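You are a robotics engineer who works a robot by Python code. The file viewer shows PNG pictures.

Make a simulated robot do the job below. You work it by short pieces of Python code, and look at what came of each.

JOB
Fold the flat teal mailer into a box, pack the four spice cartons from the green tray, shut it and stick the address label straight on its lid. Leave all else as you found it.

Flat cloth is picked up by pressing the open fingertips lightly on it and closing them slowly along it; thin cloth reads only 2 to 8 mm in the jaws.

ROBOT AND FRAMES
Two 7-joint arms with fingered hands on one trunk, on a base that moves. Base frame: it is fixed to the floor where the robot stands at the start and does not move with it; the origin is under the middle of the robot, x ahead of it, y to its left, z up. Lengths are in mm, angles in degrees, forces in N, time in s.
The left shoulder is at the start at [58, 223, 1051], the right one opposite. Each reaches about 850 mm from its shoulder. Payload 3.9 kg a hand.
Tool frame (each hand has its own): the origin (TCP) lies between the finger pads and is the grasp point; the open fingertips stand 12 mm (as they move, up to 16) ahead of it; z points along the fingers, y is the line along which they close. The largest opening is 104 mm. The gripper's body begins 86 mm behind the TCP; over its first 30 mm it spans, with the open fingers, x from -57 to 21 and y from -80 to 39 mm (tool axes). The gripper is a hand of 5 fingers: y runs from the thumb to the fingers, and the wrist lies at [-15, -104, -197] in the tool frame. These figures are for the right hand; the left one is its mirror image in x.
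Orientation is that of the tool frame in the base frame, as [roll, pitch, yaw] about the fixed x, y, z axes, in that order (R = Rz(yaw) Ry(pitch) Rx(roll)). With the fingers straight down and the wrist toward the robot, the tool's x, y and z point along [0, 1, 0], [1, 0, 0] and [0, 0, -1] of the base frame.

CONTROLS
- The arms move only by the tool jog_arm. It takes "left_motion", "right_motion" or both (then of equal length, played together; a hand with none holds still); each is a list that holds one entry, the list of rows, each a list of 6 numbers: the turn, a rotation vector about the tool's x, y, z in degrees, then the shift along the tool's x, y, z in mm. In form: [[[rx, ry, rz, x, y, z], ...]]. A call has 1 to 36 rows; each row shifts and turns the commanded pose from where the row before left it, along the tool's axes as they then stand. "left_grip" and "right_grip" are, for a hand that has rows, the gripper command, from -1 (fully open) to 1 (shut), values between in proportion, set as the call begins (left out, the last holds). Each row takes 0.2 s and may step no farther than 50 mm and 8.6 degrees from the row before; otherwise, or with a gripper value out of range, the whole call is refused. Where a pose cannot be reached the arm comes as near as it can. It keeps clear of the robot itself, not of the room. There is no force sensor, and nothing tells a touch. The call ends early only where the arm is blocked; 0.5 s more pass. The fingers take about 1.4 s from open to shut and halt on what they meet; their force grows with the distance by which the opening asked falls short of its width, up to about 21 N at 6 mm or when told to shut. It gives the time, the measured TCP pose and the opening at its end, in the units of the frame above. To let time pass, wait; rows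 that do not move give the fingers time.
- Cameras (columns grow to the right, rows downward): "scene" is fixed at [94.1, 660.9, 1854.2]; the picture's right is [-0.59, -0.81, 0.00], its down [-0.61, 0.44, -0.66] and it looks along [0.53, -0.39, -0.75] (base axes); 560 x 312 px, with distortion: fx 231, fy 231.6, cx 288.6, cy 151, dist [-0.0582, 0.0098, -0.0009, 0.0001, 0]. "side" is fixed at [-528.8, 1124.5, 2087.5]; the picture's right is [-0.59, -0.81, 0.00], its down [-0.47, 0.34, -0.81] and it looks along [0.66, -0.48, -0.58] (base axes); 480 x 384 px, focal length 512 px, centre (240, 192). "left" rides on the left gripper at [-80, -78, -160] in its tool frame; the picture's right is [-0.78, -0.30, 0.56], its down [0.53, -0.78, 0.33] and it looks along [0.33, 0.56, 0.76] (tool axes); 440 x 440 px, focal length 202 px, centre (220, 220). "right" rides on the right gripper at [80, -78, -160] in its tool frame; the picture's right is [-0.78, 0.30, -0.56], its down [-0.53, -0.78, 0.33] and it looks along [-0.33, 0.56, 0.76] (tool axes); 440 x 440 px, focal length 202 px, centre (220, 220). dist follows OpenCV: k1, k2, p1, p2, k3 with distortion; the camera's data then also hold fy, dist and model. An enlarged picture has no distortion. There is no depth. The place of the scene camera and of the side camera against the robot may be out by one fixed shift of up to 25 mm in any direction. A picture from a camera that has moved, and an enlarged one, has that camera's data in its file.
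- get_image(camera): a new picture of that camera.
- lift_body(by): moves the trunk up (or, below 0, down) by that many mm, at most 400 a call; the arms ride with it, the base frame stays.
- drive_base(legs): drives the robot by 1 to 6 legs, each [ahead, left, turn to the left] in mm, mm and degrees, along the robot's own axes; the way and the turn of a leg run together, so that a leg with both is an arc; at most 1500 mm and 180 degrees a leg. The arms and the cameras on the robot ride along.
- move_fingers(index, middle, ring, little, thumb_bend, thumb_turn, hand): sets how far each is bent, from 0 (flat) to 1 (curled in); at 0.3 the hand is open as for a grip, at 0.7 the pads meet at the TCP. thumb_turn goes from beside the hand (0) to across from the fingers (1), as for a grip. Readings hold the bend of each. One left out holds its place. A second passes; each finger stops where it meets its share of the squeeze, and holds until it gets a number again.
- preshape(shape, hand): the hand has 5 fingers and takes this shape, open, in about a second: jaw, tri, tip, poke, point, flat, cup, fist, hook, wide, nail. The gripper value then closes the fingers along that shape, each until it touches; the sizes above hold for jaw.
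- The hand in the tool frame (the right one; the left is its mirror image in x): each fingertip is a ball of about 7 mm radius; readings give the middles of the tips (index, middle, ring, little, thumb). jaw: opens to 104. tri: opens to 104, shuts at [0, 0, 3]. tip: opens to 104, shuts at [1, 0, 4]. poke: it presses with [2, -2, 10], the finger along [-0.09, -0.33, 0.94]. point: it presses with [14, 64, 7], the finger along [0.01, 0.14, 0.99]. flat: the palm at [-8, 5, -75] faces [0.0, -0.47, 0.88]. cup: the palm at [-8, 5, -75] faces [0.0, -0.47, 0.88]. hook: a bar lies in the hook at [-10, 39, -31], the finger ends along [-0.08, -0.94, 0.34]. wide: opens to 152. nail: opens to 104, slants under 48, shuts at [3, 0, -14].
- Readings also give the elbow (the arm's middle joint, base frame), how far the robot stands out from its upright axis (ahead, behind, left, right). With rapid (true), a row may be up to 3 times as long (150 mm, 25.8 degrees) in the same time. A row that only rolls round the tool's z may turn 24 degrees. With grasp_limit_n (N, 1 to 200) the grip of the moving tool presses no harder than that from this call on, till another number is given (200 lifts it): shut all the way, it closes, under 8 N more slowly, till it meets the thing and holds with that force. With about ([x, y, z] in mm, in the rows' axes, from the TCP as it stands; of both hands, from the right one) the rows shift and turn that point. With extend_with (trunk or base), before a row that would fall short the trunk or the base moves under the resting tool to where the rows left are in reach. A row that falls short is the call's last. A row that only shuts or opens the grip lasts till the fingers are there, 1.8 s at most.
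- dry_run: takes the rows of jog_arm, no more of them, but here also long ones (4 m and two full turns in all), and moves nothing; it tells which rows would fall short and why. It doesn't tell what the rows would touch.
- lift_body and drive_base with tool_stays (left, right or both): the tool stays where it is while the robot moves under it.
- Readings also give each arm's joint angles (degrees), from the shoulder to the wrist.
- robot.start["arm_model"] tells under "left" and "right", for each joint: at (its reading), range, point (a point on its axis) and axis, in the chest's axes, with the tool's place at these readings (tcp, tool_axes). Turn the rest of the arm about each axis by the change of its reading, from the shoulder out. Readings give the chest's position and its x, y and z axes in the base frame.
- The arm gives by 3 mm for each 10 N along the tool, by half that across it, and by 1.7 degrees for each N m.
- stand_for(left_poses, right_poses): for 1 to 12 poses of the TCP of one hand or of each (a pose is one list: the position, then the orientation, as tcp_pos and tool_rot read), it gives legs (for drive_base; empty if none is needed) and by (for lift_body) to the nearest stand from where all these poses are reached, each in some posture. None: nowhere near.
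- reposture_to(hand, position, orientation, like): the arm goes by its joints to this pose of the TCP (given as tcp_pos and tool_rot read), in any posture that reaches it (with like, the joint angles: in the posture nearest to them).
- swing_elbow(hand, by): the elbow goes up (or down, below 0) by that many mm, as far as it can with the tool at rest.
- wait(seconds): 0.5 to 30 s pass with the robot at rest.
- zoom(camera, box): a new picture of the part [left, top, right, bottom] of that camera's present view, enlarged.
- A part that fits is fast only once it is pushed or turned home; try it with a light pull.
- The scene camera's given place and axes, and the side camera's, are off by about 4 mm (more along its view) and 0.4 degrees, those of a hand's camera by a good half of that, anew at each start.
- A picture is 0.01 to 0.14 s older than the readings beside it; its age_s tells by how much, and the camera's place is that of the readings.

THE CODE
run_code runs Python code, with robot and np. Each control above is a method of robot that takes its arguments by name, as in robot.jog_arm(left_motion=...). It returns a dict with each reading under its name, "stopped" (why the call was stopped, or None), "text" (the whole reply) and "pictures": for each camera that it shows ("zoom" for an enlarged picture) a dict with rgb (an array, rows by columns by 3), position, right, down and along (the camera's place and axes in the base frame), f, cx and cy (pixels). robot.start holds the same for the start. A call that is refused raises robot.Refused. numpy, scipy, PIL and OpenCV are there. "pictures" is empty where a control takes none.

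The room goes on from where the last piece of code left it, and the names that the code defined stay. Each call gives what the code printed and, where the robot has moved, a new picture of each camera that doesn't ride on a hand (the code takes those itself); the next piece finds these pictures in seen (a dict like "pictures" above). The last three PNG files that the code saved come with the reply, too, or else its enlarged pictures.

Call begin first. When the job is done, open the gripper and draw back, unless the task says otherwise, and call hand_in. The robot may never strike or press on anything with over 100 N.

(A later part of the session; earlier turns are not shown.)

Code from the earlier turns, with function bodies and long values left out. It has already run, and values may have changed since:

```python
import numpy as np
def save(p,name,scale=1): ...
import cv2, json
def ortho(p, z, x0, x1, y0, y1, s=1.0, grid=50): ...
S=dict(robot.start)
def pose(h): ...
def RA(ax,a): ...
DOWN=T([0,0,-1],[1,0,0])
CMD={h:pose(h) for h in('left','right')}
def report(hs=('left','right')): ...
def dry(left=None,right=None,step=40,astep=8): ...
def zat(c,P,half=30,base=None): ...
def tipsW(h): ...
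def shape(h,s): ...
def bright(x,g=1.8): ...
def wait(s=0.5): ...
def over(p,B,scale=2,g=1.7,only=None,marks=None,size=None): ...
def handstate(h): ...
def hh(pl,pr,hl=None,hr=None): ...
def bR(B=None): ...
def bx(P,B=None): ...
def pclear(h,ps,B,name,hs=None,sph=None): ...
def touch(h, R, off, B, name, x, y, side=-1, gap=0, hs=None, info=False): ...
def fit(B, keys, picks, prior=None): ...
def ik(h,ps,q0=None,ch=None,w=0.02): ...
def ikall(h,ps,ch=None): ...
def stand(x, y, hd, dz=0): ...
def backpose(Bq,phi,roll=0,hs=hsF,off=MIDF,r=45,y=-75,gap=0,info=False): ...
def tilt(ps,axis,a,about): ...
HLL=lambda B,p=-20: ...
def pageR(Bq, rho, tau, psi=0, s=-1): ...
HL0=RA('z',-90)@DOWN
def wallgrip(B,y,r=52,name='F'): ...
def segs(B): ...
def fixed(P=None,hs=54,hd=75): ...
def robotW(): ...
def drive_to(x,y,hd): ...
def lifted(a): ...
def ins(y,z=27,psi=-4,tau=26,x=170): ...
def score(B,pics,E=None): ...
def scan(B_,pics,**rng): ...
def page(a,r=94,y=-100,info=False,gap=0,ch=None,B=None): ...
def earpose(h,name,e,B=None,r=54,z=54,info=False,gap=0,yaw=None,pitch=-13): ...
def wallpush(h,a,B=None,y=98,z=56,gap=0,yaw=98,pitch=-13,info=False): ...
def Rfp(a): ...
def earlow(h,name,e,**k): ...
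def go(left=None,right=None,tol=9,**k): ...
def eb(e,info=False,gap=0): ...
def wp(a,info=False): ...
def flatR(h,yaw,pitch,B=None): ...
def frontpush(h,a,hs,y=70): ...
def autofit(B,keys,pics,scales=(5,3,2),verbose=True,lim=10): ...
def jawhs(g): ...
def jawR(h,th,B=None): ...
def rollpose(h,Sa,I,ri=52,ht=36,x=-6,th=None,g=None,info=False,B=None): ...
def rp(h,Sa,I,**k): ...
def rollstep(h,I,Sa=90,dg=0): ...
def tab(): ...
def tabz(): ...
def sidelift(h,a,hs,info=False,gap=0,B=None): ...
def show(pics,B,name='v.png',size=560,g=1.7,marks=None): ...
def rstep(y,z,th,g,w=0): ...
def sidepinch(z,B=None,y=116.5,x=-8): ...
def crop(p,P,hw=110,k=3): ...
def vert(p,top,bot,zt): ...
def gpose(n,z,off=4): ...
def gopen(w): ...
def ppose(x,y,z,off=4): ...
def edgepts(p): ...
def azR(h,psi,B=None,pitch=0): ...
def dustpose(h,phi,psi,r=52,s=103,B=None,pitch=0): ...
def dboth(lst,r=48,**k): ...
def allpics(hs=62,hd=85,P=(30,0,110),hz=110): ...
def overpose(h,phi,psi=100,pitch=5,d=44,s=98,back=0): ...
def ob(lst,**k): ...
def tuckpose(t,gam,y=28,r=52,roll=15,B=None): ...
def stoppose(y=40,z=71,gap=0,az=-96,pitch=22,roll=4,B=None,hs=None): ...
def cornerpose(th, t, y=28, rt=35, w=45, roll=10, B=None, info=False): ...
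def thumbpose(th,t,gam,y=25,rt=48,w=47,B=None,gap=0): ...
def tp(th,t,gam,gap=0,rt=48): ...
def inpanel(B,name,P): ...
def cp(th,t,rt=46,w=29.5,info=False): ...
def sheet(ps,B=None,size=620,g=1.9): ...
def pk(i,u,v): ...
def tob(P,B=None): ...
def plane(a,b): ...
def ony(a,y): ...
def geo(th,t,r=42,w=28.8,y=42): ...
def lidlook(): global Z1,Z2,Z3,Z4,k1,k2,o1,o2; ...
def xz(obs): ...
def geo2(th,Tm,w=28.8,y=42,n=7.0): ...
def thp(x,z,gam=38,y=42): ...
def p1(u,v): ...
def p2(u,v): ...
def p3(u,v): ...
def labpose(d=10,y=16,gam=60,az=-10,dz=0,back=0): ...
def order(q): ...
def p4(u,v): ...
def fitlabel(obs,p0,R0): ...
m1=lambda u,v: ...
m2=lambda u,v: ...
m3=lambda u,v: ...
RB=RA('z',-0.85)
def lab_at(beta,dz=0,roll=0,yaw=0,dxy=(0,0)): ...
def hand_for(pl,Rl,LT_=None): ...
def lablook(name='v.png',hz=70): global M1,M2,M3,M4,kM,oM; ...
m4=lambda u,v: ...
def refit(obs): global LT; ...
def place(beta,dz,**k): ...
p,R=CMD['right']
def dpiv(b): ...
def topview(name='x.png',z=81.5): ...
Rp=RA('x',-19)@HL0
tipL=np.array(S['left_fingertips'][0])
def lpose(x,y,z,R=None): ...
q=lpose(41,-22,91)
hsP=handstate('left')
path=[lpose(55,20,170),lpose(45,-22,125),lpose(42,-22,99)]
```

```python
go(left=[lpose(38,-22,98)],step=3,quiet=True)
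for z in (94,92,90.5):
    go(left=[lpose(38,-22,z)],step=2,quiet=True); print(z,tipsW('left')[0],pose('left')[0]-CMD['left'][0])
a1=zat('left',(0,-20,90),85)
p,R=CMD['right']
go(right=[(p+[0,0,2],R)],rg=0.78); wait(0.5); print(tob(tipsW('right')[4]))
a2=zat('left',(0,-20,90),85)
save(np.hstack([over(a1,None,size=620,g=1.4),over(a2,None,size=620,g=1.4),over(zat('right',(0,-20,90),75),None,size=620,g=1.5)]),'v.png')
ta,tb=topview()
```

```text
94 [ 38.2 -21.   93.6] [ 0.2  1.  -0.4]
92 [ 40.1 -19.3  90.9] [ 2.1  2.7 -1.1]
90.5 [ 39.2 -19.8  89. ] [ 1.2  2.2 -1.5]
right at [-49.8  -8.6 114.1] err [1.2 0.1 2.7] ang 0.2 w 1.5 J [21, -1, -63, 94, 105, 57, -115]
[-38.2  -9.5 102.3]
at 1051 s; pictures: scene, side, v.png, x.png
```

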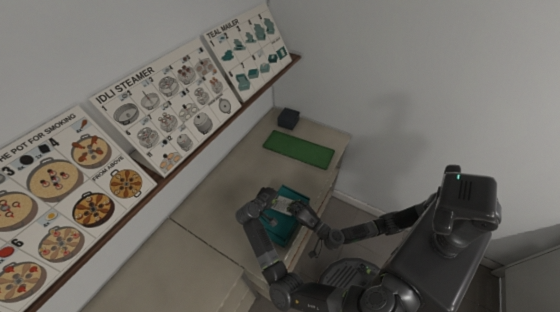

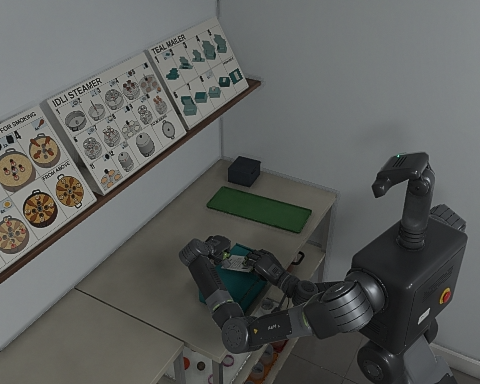

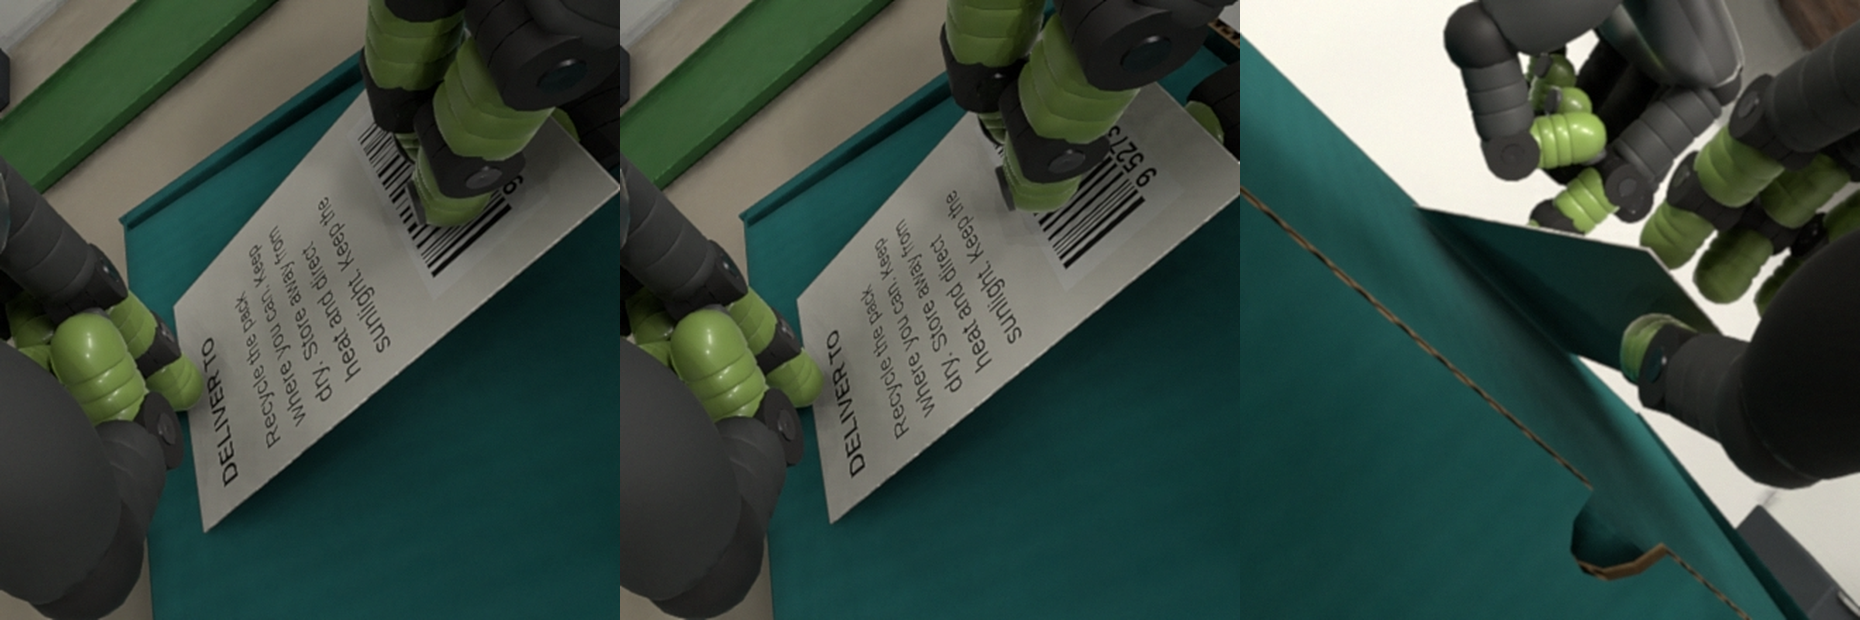

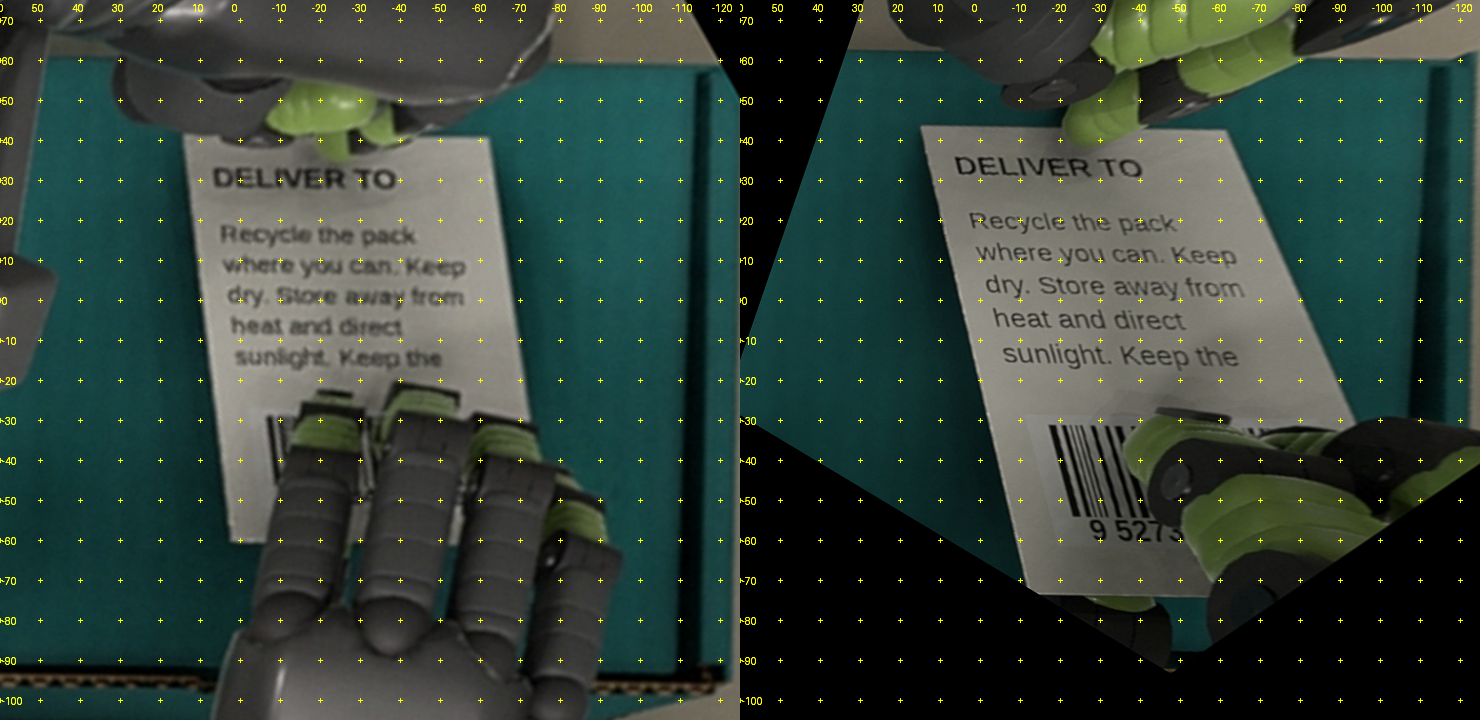

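```python
p,R=CMD['right']; o=[]
for dx,dz in((-12,-2),(-24,-4),(-36,-4),(-50,-2)):
    go(right=[(p+RB@[dx,0,dz],R)],step=2.5,quiet=True); print(tob(tipsW('right')[4]),tipsW('left')[0])
    o.append(over(zat('left',(0,-20,90),95),None,size=460,g=1.4))
save(np.hstack(o),'v.png'); ta,tb=topview(z=80.5)
save(over(zat('right',(0,-20,85),60),None,size=620,g=1.5),'w.png')
```

```text
[-51.2 -12.8  99.5] [ 39.2 -19.8  89.1]
[-64.  -10.7  97.8] [ 39.1 -19.8  89.2]
[-76.9 -13.1  97.8] [ 39.1 -19.7  89.2]
[-89.4 -11.3  99.3] [ 39.1 -19.6  89.3]
at 1057 s; pictures: scene, side, v.png, x.png, w.png
```

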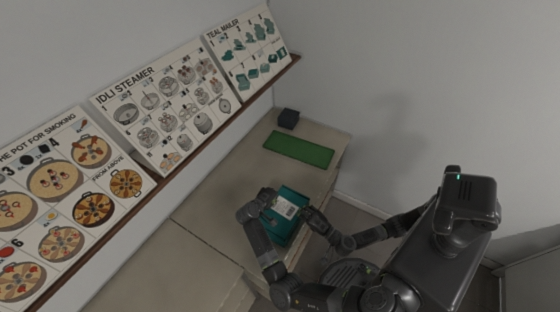

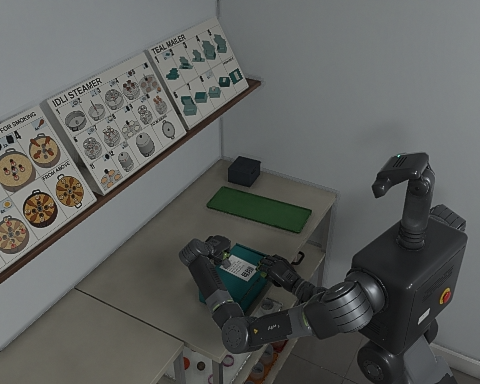

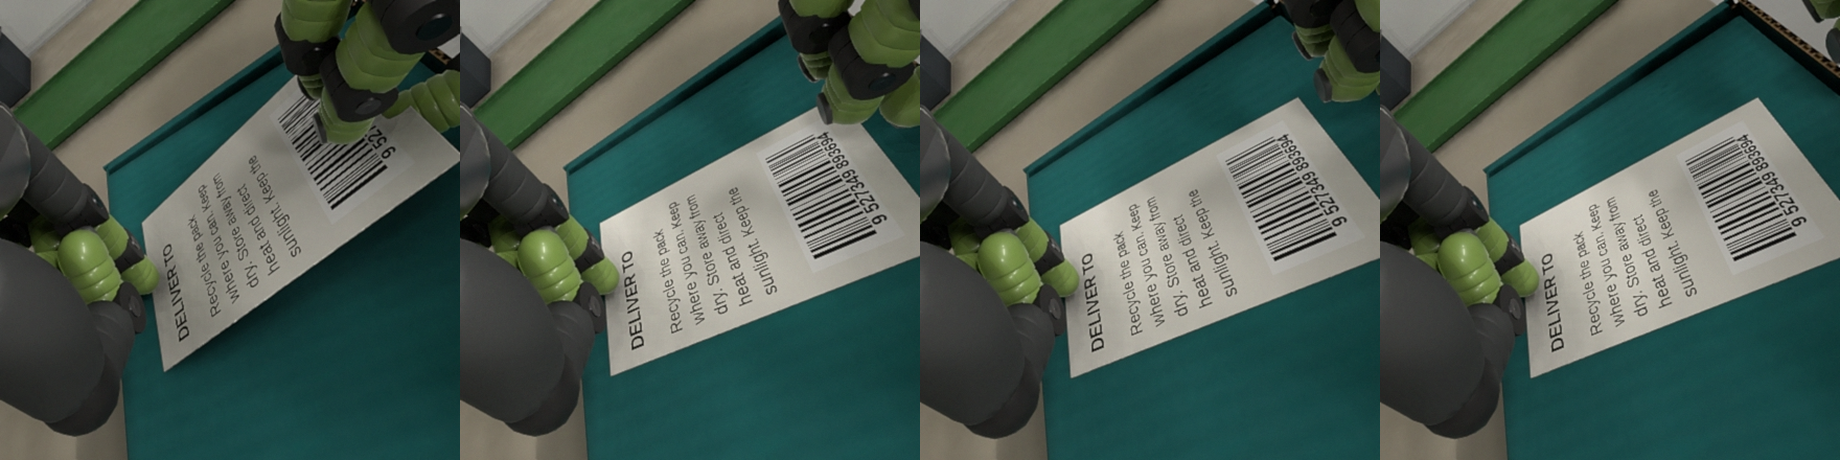

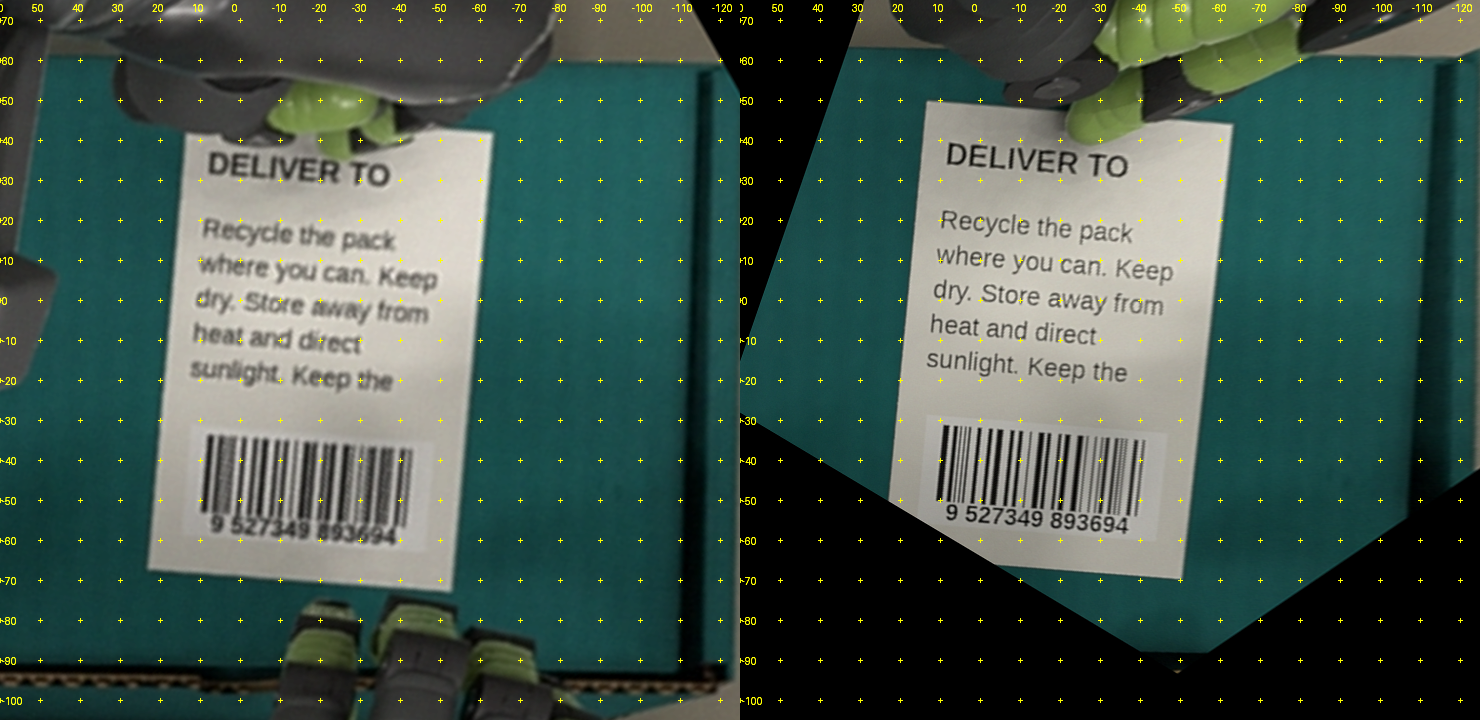

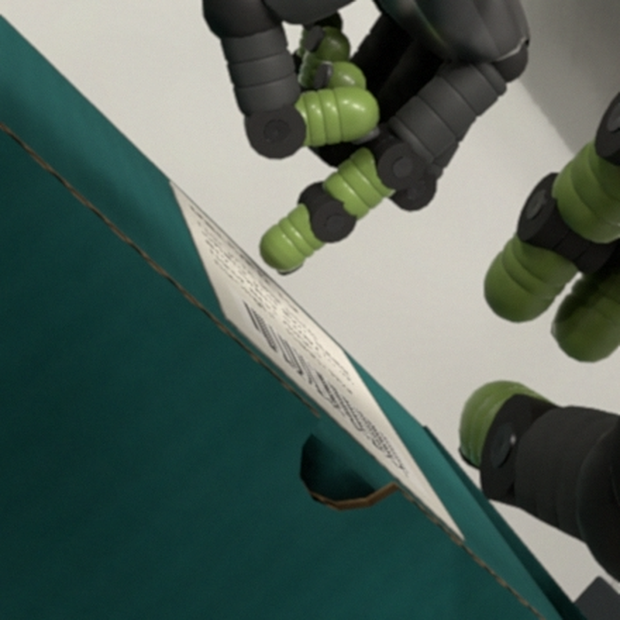

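```python
go(left=[lpose(38,-20,110),lpose(-20,45,125)],step=12)
p,R=CMD['right']
path=[(p+[-10,-10,50],R),(np.array([-50,-130,200.]),RA('z',-10)@RA('y',-30)@DOWN),(np.array([10,-170,180.]),RA('z',15)@RA('y',-12)@DOWN)]
print(dry(right=path)); go(right=path,step=25,astep=6)
def measure_label(p,z=79.5,s=4,draw=False):
    x0,x1,y0,y1=-105,75,-130,125
    im=ortho(p,z,x0,x1,y0,y1,s=s,grid=0); g=im.astype(float)
    m=((g.min(-1)>0.55*np.percentile(g[...,0][200:500,450:700],70))&(np.abs(g[...,1]-g[...,0])<25)); 
    red=g[...,0]; out={}
    # label edges: red channel step between teal and white
    def edge(pts,d):
        P=[]
        for x,y in pts:
            t=np.arange(-9,9.01,0.25); X=x+d[0]*t; Y=y+d[1]*t
            v=cv2.remap(red.astype(np.float32),((y1-Y)*s).astype(np.float32)[None],((x1-X)*s).astype(np.float32)[None],cv2.INTER_LINEAR)[0]
            lo,hi=np.median(v[-10:]),np.median(v[:10])
            if hi-lo<35 or lo>60: continue
            i=np.nonzero(v>(lo+hi)/2)[0].max()
            if i<len(v)-1: tt=t[i]+0.25*(v[i]-(lo+hi)/2)/(v[i]-v[i+1]+1e-6); P.append((x+d[0]*tt,y+d[1]*tt))
        return np.array(P)
    for n,pts,d,ax in(('left',[(x,18) for x in range(-60,38,3)],(0,1),0),('right',[(x,-58) for x in range(-62,38,3)],(0,-1),0),('near',[(-70,y) for y in range(-48,14,3)],(-1,0),1),('far',[(44,y) for y in range(-54,8,3)],(1,0),1)):
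        P=edge(pts,d)
        if len(P)<8: continue
        for it in range(3):
            c=np.polyfit(P[:,ax],P[:,1-ax],1); r=P[:,1-ax]-np.polyval(c,P[:,ax]); P=P[np.abs(r)<=max(0.4,2*np.median(np.abs(r)))]
        out[n]=(round(float(np.degrees(np.arctan(c[0]))*(1 if ax==0 else -1)),2),round(float(np.polyval(c,-14 if ax==0 else -20)),1),len(P))
    return out,im
def check(name='x.png'):
    ims=[]
    for c,hz in(('right',75),('scene',30)):
        z=zat(c,(-15,-10,80),hz); o,im=measure_label(z); print(c,o); ims.append(bright(ortho(z,79.5,-105,75,-130,125,s=3,grid=20),1.5))
    save(np.hstack(ims),name)
check()
```

```text
left at [-15.8  47.1 125.1] err [ 2.1  0.3 -2.6] ang 0.2 w 0.1 J [38, 35, -19, 93, 87, -77, -48]
right hand would fall short: row 8, 9, 10, 11 (row 8: the arm would meet the robot's body; short by 14.0 mm and 6.0 degrees; another posture of the arm reaches the last pose; with extend_with the robot looks for a place from which the rows are in reach)
right fingertips at the last pose, as now bent (base frame): [[612.0, 247.0, 960.0], [623.0, 234.0, 960.0], [633.0, 221.0, 964.0], [642.0, 209.0, 976.0], [596.0, 226.0, 956.0]]
right at [ -46.2 -135.   202.4] err [-56.2  35.   22.4] ang 28.4 w 11.9 J [28, -11, -25, 117, 164, 79, -169]
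!! ["right hand out of reach, approached as far as the arm can: row 10 (row 10: the arm would meet the robot's body; short by 7.0 mm and 3.0 degrees)"]
right {'left': (-3.68, 18.2, 17), 'right': (-4.48, -57.7, 34), 'near': (-4.45, -70.0, 13), 'far': (-4.52, 45.9, 20)}
scene {'left': (-4.92, 18.2, 17), 'right': (-5.13, -58.7, 34), 'near': (-4.21, -70.4, 21), 'far': (-4.32, 45.5, 10)}
at 1062 s; pictures: scene, side, x.png
```

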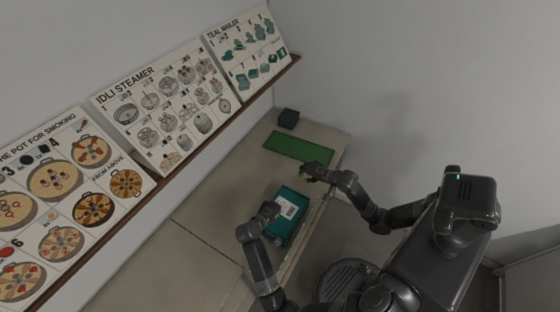

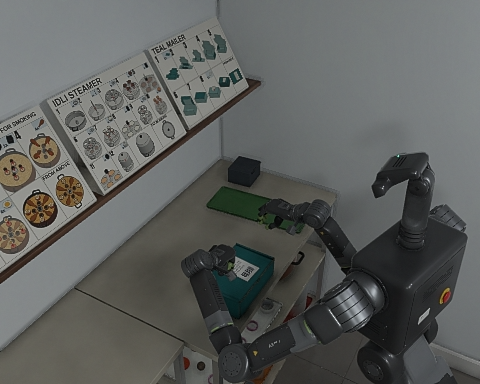

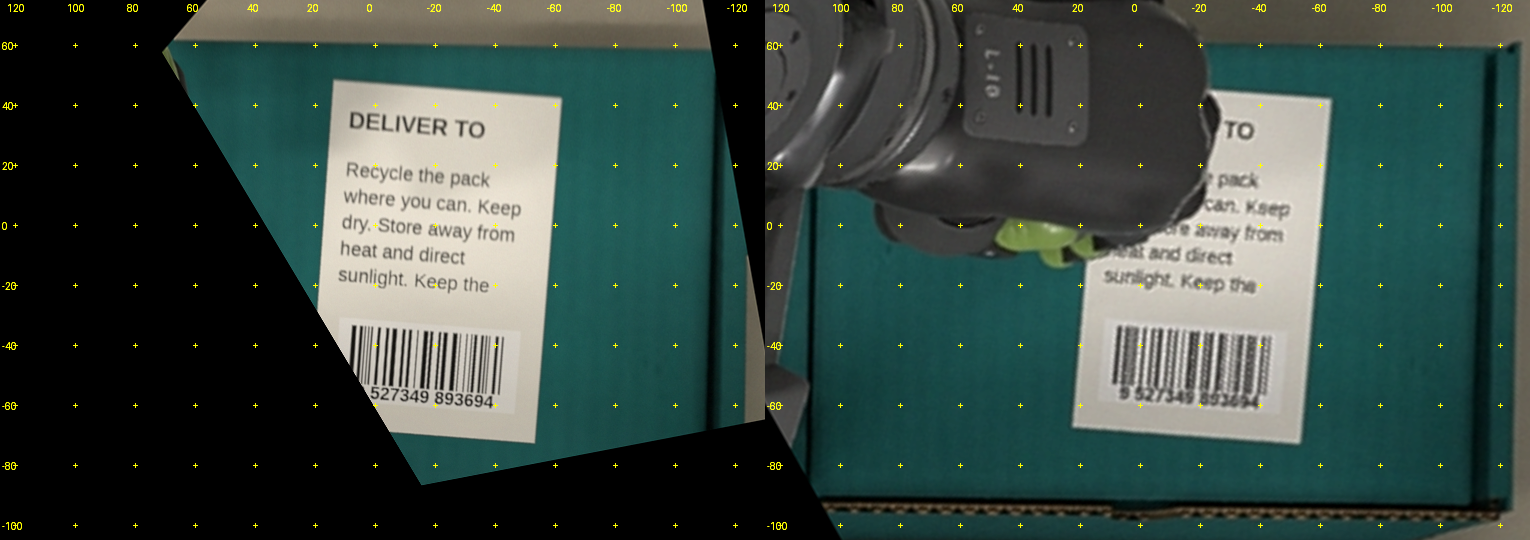

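```python
go(left=[lpose(-58,34,110),lpose(-58,34,93)],step=10)
for z in (90,88.5,87,85.5,84.5,83.5):
    go(left=[lpose(-58,34,z)],step=2,quiet=True); print(z,tipsW('left')[0],pose('left')[0]-CMD['left'][0],S['left_fingertips'][0])
    if tipsW('left')[0][2]<85.3: break
a=zat('left',(-58,28,82),22); b=zat('right',(-58,28,82),18); c=zat('scene',(-58,28,82),8)
save(np.hstack([over(x,None,size=520,g=1.5) for x in (a,b,c) if x is not None]),'v.png')
```

```text
left at [-55.6  36.8  92.5] err [ 0.3  1.  -3.2] ang 0.2 w 0.1 J [30, 35, -19, 100, 84, -73, -47]
90 [-54.9  35.3  87.9] [ 3.1  1.3 -2.1] [-2.1, 0.8, 3.1]
88.5 [-56.2  35.1  86.4] [ 1.8  1.1 -2.1] [-2.1, 0.8, 3.1]
87 [-57.   35.1  85.3] [ 1.   1.1 -1.7] [-2.1, 0.8, 3.1]
85.5 [-57.5  36.3  83.7] [ 0.5  2.3 -1.8] [-2.1, 0.8, 3.1]
at 1067 s; pictures: scene, side, v.png
```

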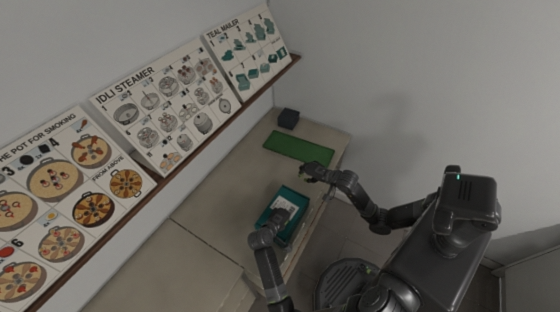

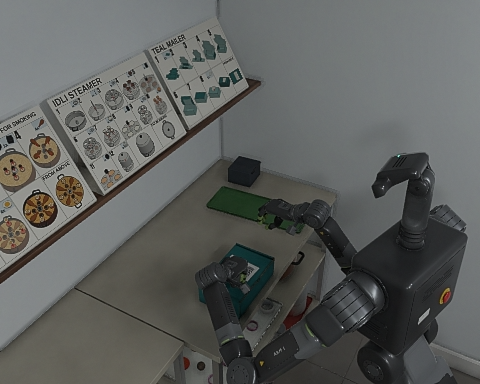

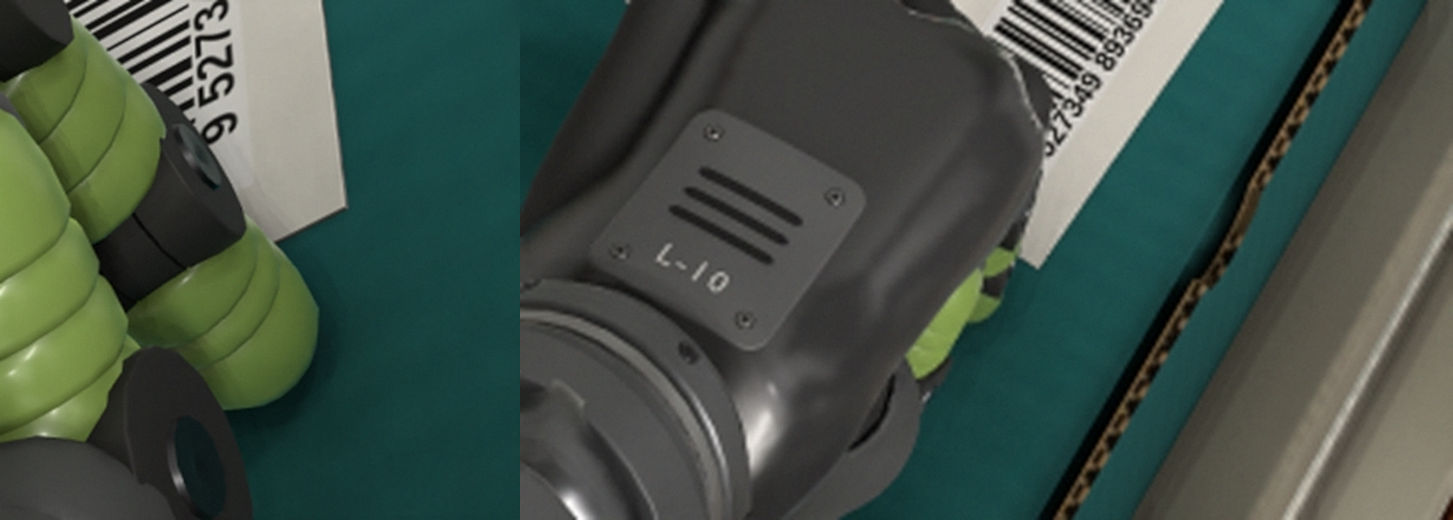

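```python
def quick():
    z=zat('right',(-10,-25,80),75); o,_=measure_label(z); z2=zat('scene',(-15,-10,80),30); o2,_=measure_label(z2)
    return {k:v[:2] for k,v in o.items()},{k:v[:2] for k,v in o2.items()}
for y in (28,24,21):
    go(left=[lpose(-58,y,85.5)],step=2,quiet=True); print(y,tipsW('left')[0],S['left_fingertips'][0],*quick(),sep='\n   ')
a=zat('left',(-58,20,82),22); save(over(a,None,size=520,g=1.5),'v.png')
```

```text
28
   [-56.5  29.7  83.3]
   [-2.1, 0.8, 3.1]
   {'left': (-0.91, 14.4), 'right': (-4.59, -59.8), 'near': (-4.43, -69.1), 'far': (-4.66, 48.0)}
   {'right': (-5.13, -58.7), 'near': (-4.22, -70.5), 'far': (-4.44, 45.5)}
24
   [-55.5  25.6  84.3]
   [-2.1, 0.8, 3.1]
   {'left': (-1.0, 14.4), 'right': (-4.59, -59.8), 'near': (-4.41, -69.1), 'far': (-4.6, 48.0)}
   {'right': (-5.13, -58.7), 'near': (-4.16, -70.5), 'far': (-4.43, 45.5)}
21
   [-56.7  21.4  84.7]
   [-2.3, 0.3, 2.1]
   {'left': (-2.27, 14.4), 'right': (-4.59, -59.9), 'near': (-4.38, -69.2), 'far': (-4.56, 48.0)}
   {'right': (-5.15, -58.8), 'near': (-4.13, -70.5), 'far': (-4.41, 45.5)}
at 1069 s; pictures: scene, side, v.png
```

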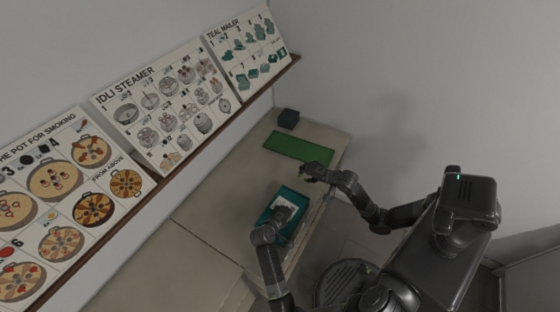

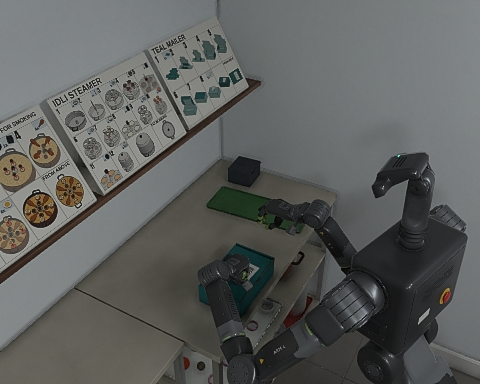

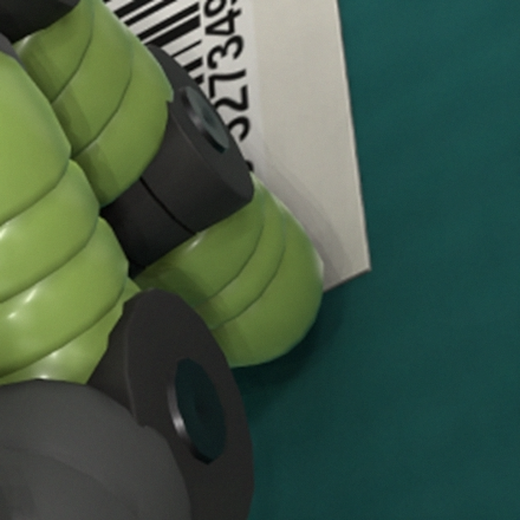

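```python
go(left=[lpose(-58,24,95),lpose(-40,20,135)],step=8)
go(left=[(np.array([35,-55,135.]),HL0)],step=20,astep=6)
shape('left','nail'); wait(0.5); print(S['left_fingertips'],S['left_grip_width'])
go(left=[CMD['left']],lg=0.3); wait(0.5); print(S['left_fingertips'],S['left_grip_width'],S['left_bend'])
print(hh(pose('left'),pose('right'),handstate('left'),handstate('right')))
t=tipsW('left'); a=zat('right',t[0],45); b=zat('left',(t[0]+t[4])/2,40); c=zat('side',t[0],16)
save(np.hstack([over(x,None,size=560,g=1.5,marks=[t[0],t[4]]) for x in (a,b,c) if x is not None]),'v.png')
```

```text
left at [-36.6  23.  135.4] err [ 1.3  1.2 -2.3] ang 0.2 w 0.1 J [37, 34, -20, 98, 85, -76, -43]
left at [ 35.9 -53.8 133.3] err [ 0.9  1.2 -1.7] ang 0.3 w 0.1 J [62, 18, -38, 70, 70, -84, -40]
[[-0.5, 57.9, 4.0], [9.2, -4.4, -46.9], [25.2, -7.7, -55.4], [35.9, -9.2, -61.8], [-1.0, -59.0, 0.8]] 95.7
left at [ 36.1 -53.5 133.3] err [ 1.1  1.5 -1.7] ang 0.1 w 35.9 J [62, 18, -38, 70, 70, -84, -40]
[[-1.6, 25.5, -14.3], [9.2, -4.4, -46.9], [25.4, -6.8, -55.1], [34.9, -8.8, -62.1], [-1.9, -25.7, -15.0]] 36.7 [0.66, 0.93, 0.95, 0.96, 0.46, 1.0]
(61, 'palm', 'index')
at 1077 s; pictures: scene, side, v.png
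```

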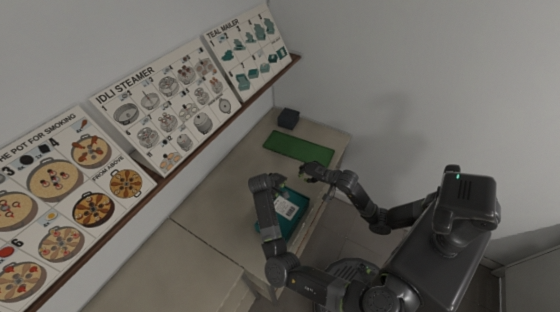

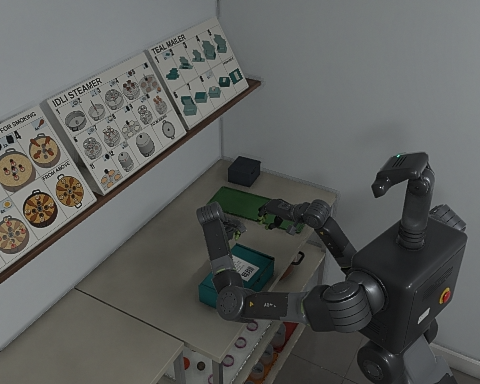

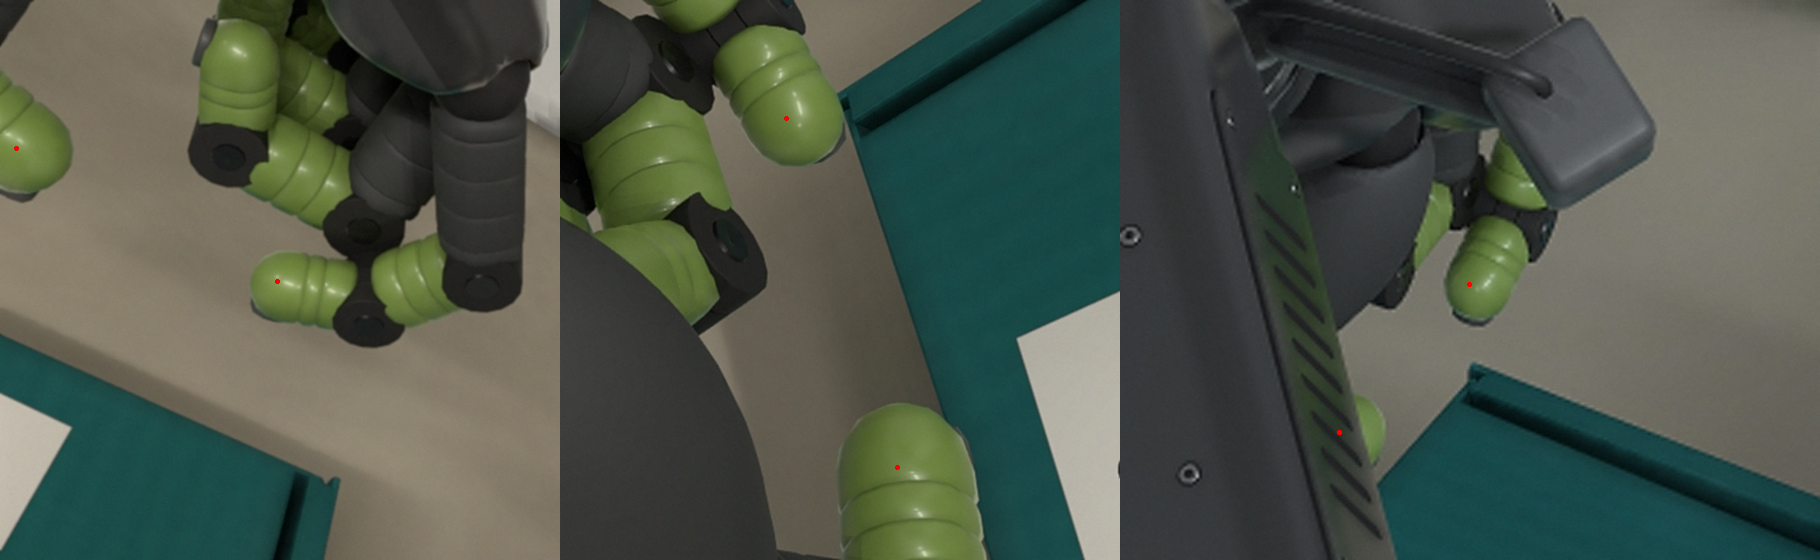

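```python
report()
print(tipsW('left'))
import inspect
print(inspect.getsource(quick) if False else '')
quick()
```

```text
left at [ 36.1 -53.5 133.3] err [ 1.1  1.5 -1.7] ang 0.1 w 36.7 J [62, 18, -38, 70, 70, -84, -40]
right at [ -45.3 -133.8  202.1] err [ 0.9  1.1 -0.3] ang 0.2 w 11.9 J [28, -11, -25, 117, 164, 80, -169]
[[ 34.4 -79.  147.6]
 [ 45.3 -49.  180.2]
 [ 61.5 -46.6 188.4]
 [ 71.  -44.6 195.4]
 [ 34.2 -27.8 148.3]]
at 1077 s; pictures: 1885_zoom.png, 1887_zoom.png
```

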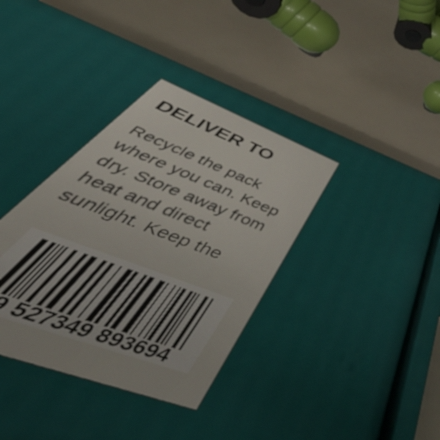

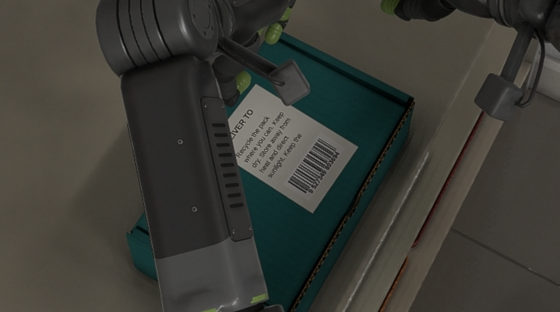

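```python
r=quick(); print(r)
print(HL0)
print(CMD['left'])
```

```text
({'left': (-3.31, 16.2), 'right': (-4.56, -59.9), 'near': (-4.4, -69.2), 'far': (-4.6, 47.9)}, {'left': (-4.9, 18.1), 'right': (-5.06, -58.8), 'near': (-4.19, -70.4), 'far': (-1.17, 44.4)})
[[ 1.  0.  0.]
 [ 0. -1.  0.]
 [ 0.  0. -1.]]
(array([ 35., -55., 135.]), array([[ 1.,  0.,  0.],
       [ 0., -1.,  0.],
       [ 0.,  0., -1.]]))
at 1077 s; pictures: 1889_zoom.png, 1891_zoom.png
```

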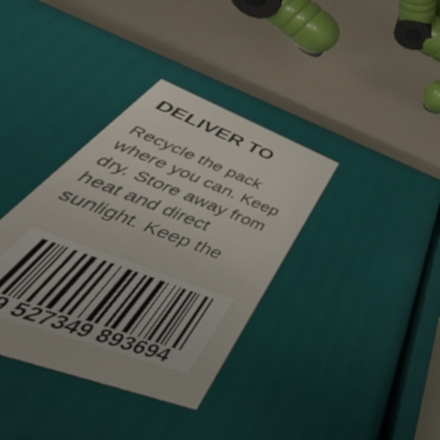

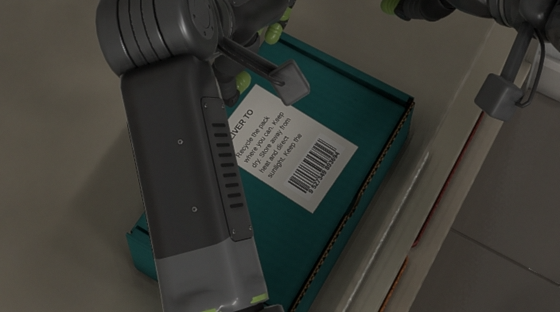

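```python
Rn=RA('x',5)@HL0
tipN=np.array([-1.6,25.5,-14.3])
def npose(x,y,z,R=None):
    R=Rn if R is None else R
    return (np.array([x,y,z],float)-R@tipN, R)
go(left=[npose(34,-74,120),npose(34,-74,97)],step=12)
print(tipsW('left'))
zat('right',np.array([34,-66,85.]),40)
zat('left',np.array([34,-66,85.]),40)
```

```text
left at [ 36.4 -46.2  82.7] err [ 0.8  1.2 -2.3] ang 0.1 w 36.7 J [60, 18, -41, 66, 66, -83, -43]
[[ 34.8 -72.9  94.7]
 [ 45.6 -46.  129.8]
 [ 61.7 -44.3 138.2]
 [ 71.2 -42.9 145.4]
 [ 34.5 -21.9  99.9]]
at 1078 s; pictures: scene, side, 1894_zoom.png, 1896_zoom.png
```

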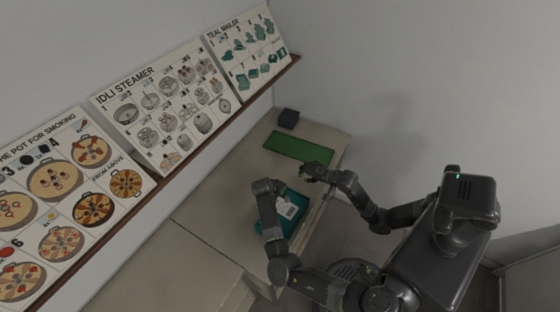

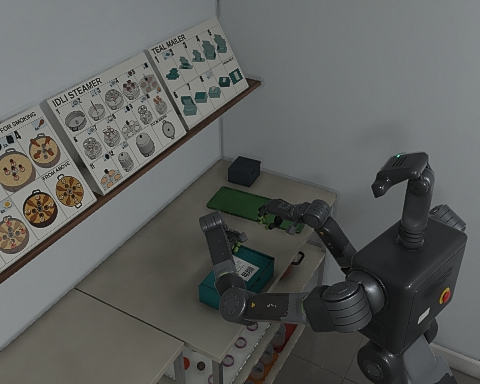

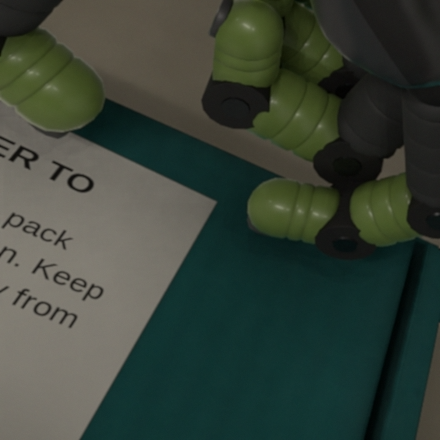

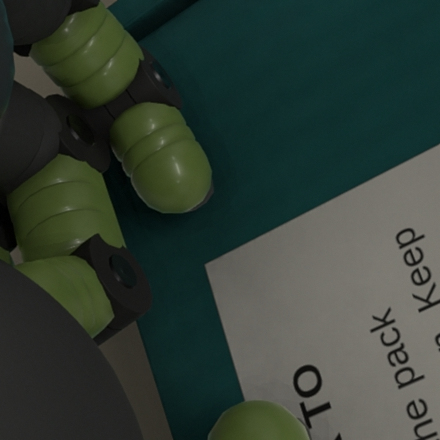

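```python
Rn=RA('x',3.5)@HL0
for z in (93,91,89.5):
    go(left=[npose(34,-74,z)],step=3)
    print(np.round(tipsW('left')[[0,4]],1))
zat('right',np.array([34,-66,82.]),30)
zat('left',np.array([34,-66,82.]),30)
```

```text
left at [ 36.8 -45.8  78.7] err [ 1.2  1.9 -1.6] ang 0.1 w 36.7 J [59, 18, -40, 67, 67, -81, -44]
[[ 35.2 -72.2  91.4]
 [ 34.9 -21.1  95.3]]
left at [ 36.5 -46.3  75.5] err [ 0.9  1.3 -2.8] ang 0.1 w 36.7 J [59, 18, -40, 66, 67, -81, -44]
[[ 34.9 -72.7  88.2]
 [ 34.6 -21.6  92.1]]
left at [ 37.  -46.7  74.7] err [ 1.4  1.  -2.1] ang 0.1 w 36.7 J [59, 18, -40, 66, 67, -81, -44]
[[ 35.4 -73.   87.4]
 [ 35.1 -22.   91.3]]
at 1080 s; pictures: scene, side, 1902_zoom.png, 1904_zoom.png
```

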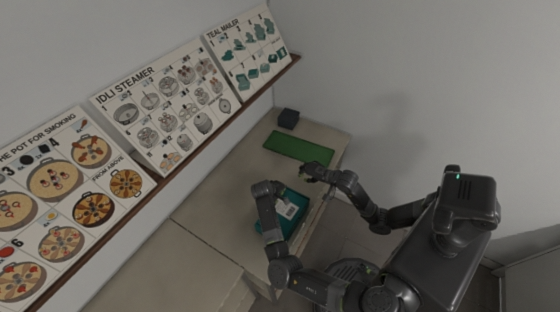

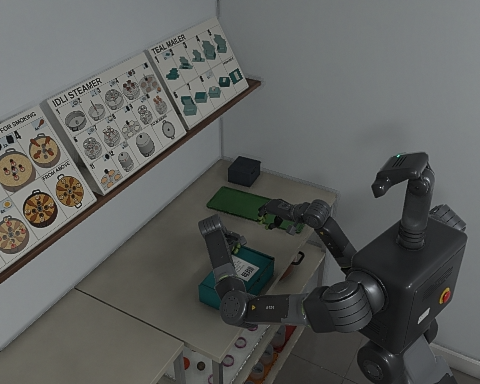

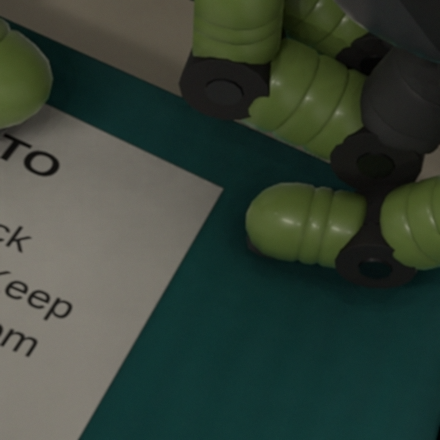

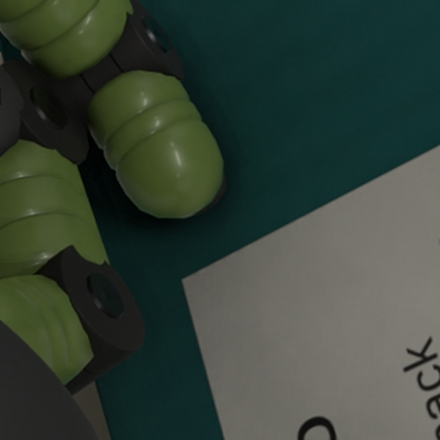

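```python
go(left=[npose(34,-74,88)],step=2)
print(np.round(tipsW('left')[[0,4]],1))
go(left=[npose(34,-70,88)],step=2)
print(np.round(tipsW('left')[[0,4]],1))
zat('right',np.array([34,-66,82.]),30)
zat('left',np.array([34,-66,82.]),30)
```

```text
left at [ 35.6 -47.7  73.8] err [ 0.  -0.  -1.5] ang 0.3 w 37.0 J [59, 18, -40, 66, 67, -81, -44]
[[ 33.1 -73.7  86.4]
 [ 33.7 -22.9  90.3]]
left at [ 35.6 -43.   74.1] err [ 0.   0.7 -1.2] ang 0.3 w 37.0 J [58, 18, -40, 67, 67, -81, -44]
[[ 33.4 -69.6  87.2]
 [ 33.6 -18.2  90.5]]
at 1082 s; pictures: scene, side, 1909_zoom.png, 1911_zoom.png
```

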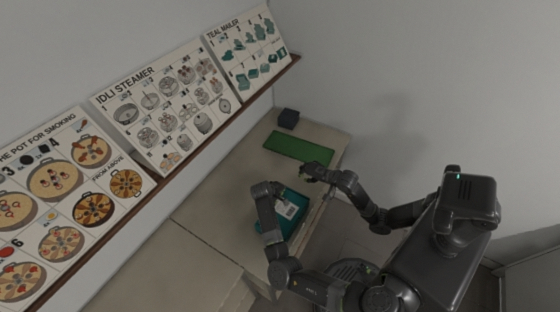

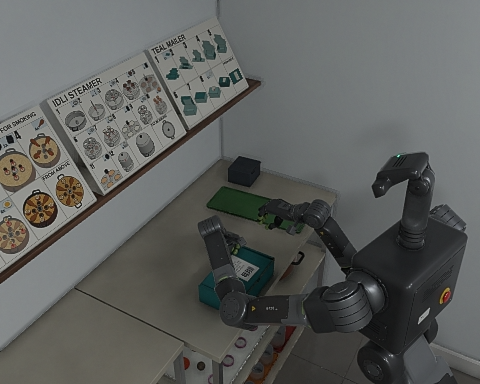

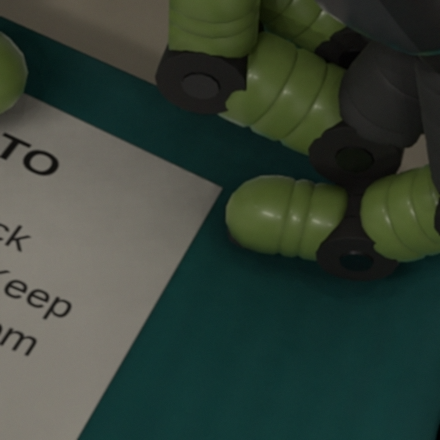

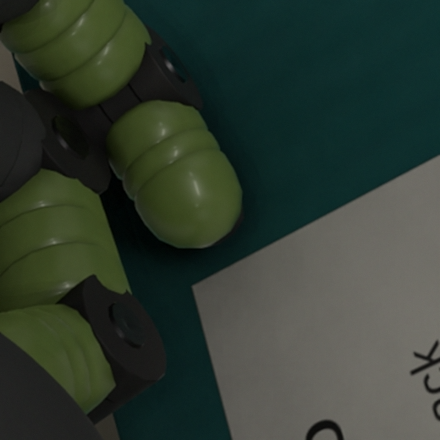

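```python
go(left=[npose(34,-66.5,88),npose(34,-63,88)],step=1.5)
print(np.round(tipsW('left')[[0,4]],1))
zat('right',np.array([34,-66,82.]),30)
zat('left',np.array([34,-66,82.]),30)
```

```text
left at [ 36.1 -35.   73.9] err [ 0.5  1.7 -1.4] ang 0.2 w 37.0 J [58, 19, -40, 67, 67, -81, -44]
[[ 33.9 -61.6  87. ]
 [ 34.2 -10.2  90.4]]
at 1084 s; pictures: scene, side, 1915_zoom.png, 1917_zoom.png
```

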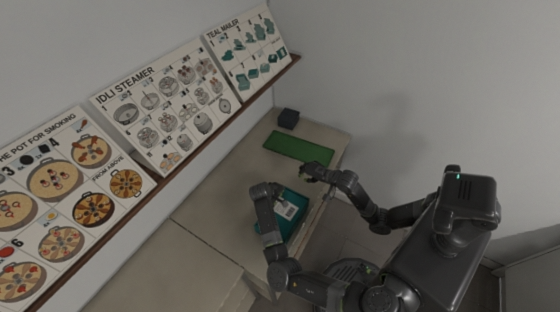

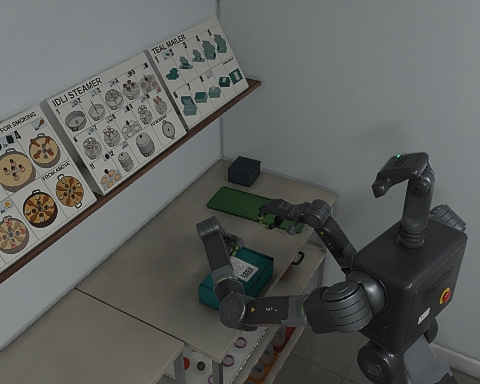

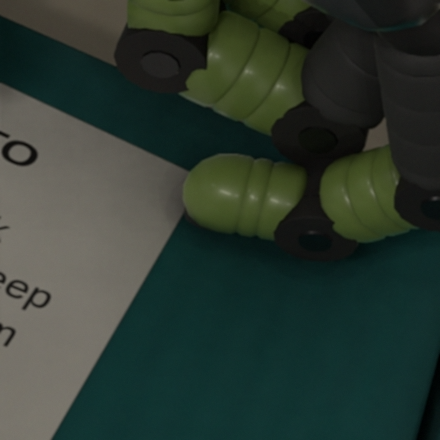

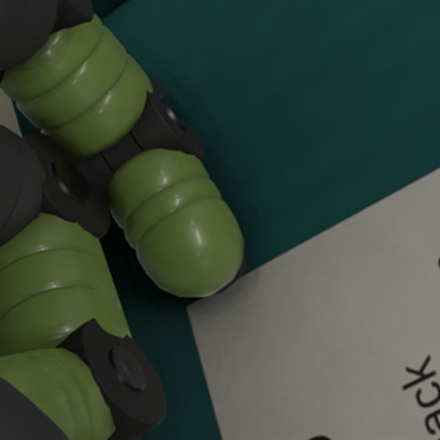

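```python
go(left=[npose(34,-65,90),npose(34,-70,110),npose(50,-70,150)],step=10)
print(quick())
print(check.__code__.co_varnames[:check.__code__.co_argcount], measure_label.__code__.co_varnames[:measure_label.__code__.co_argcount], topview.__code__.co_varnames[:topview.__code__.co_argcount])
```

```text
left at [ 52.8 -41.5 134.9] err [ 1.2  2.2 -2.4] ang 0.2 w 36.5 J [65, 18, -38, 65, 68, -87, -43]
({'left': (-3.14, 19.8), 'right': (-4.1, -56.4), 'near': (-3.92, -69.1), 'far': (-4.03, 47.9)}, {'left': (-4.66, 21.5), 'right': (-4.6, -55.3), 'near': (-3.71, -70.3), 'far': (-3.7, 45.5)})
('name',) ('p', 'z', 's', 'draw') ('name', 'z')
at 1086 s; pictures: scene, side, 1921_zoom.png, 1923_zoom.png
```

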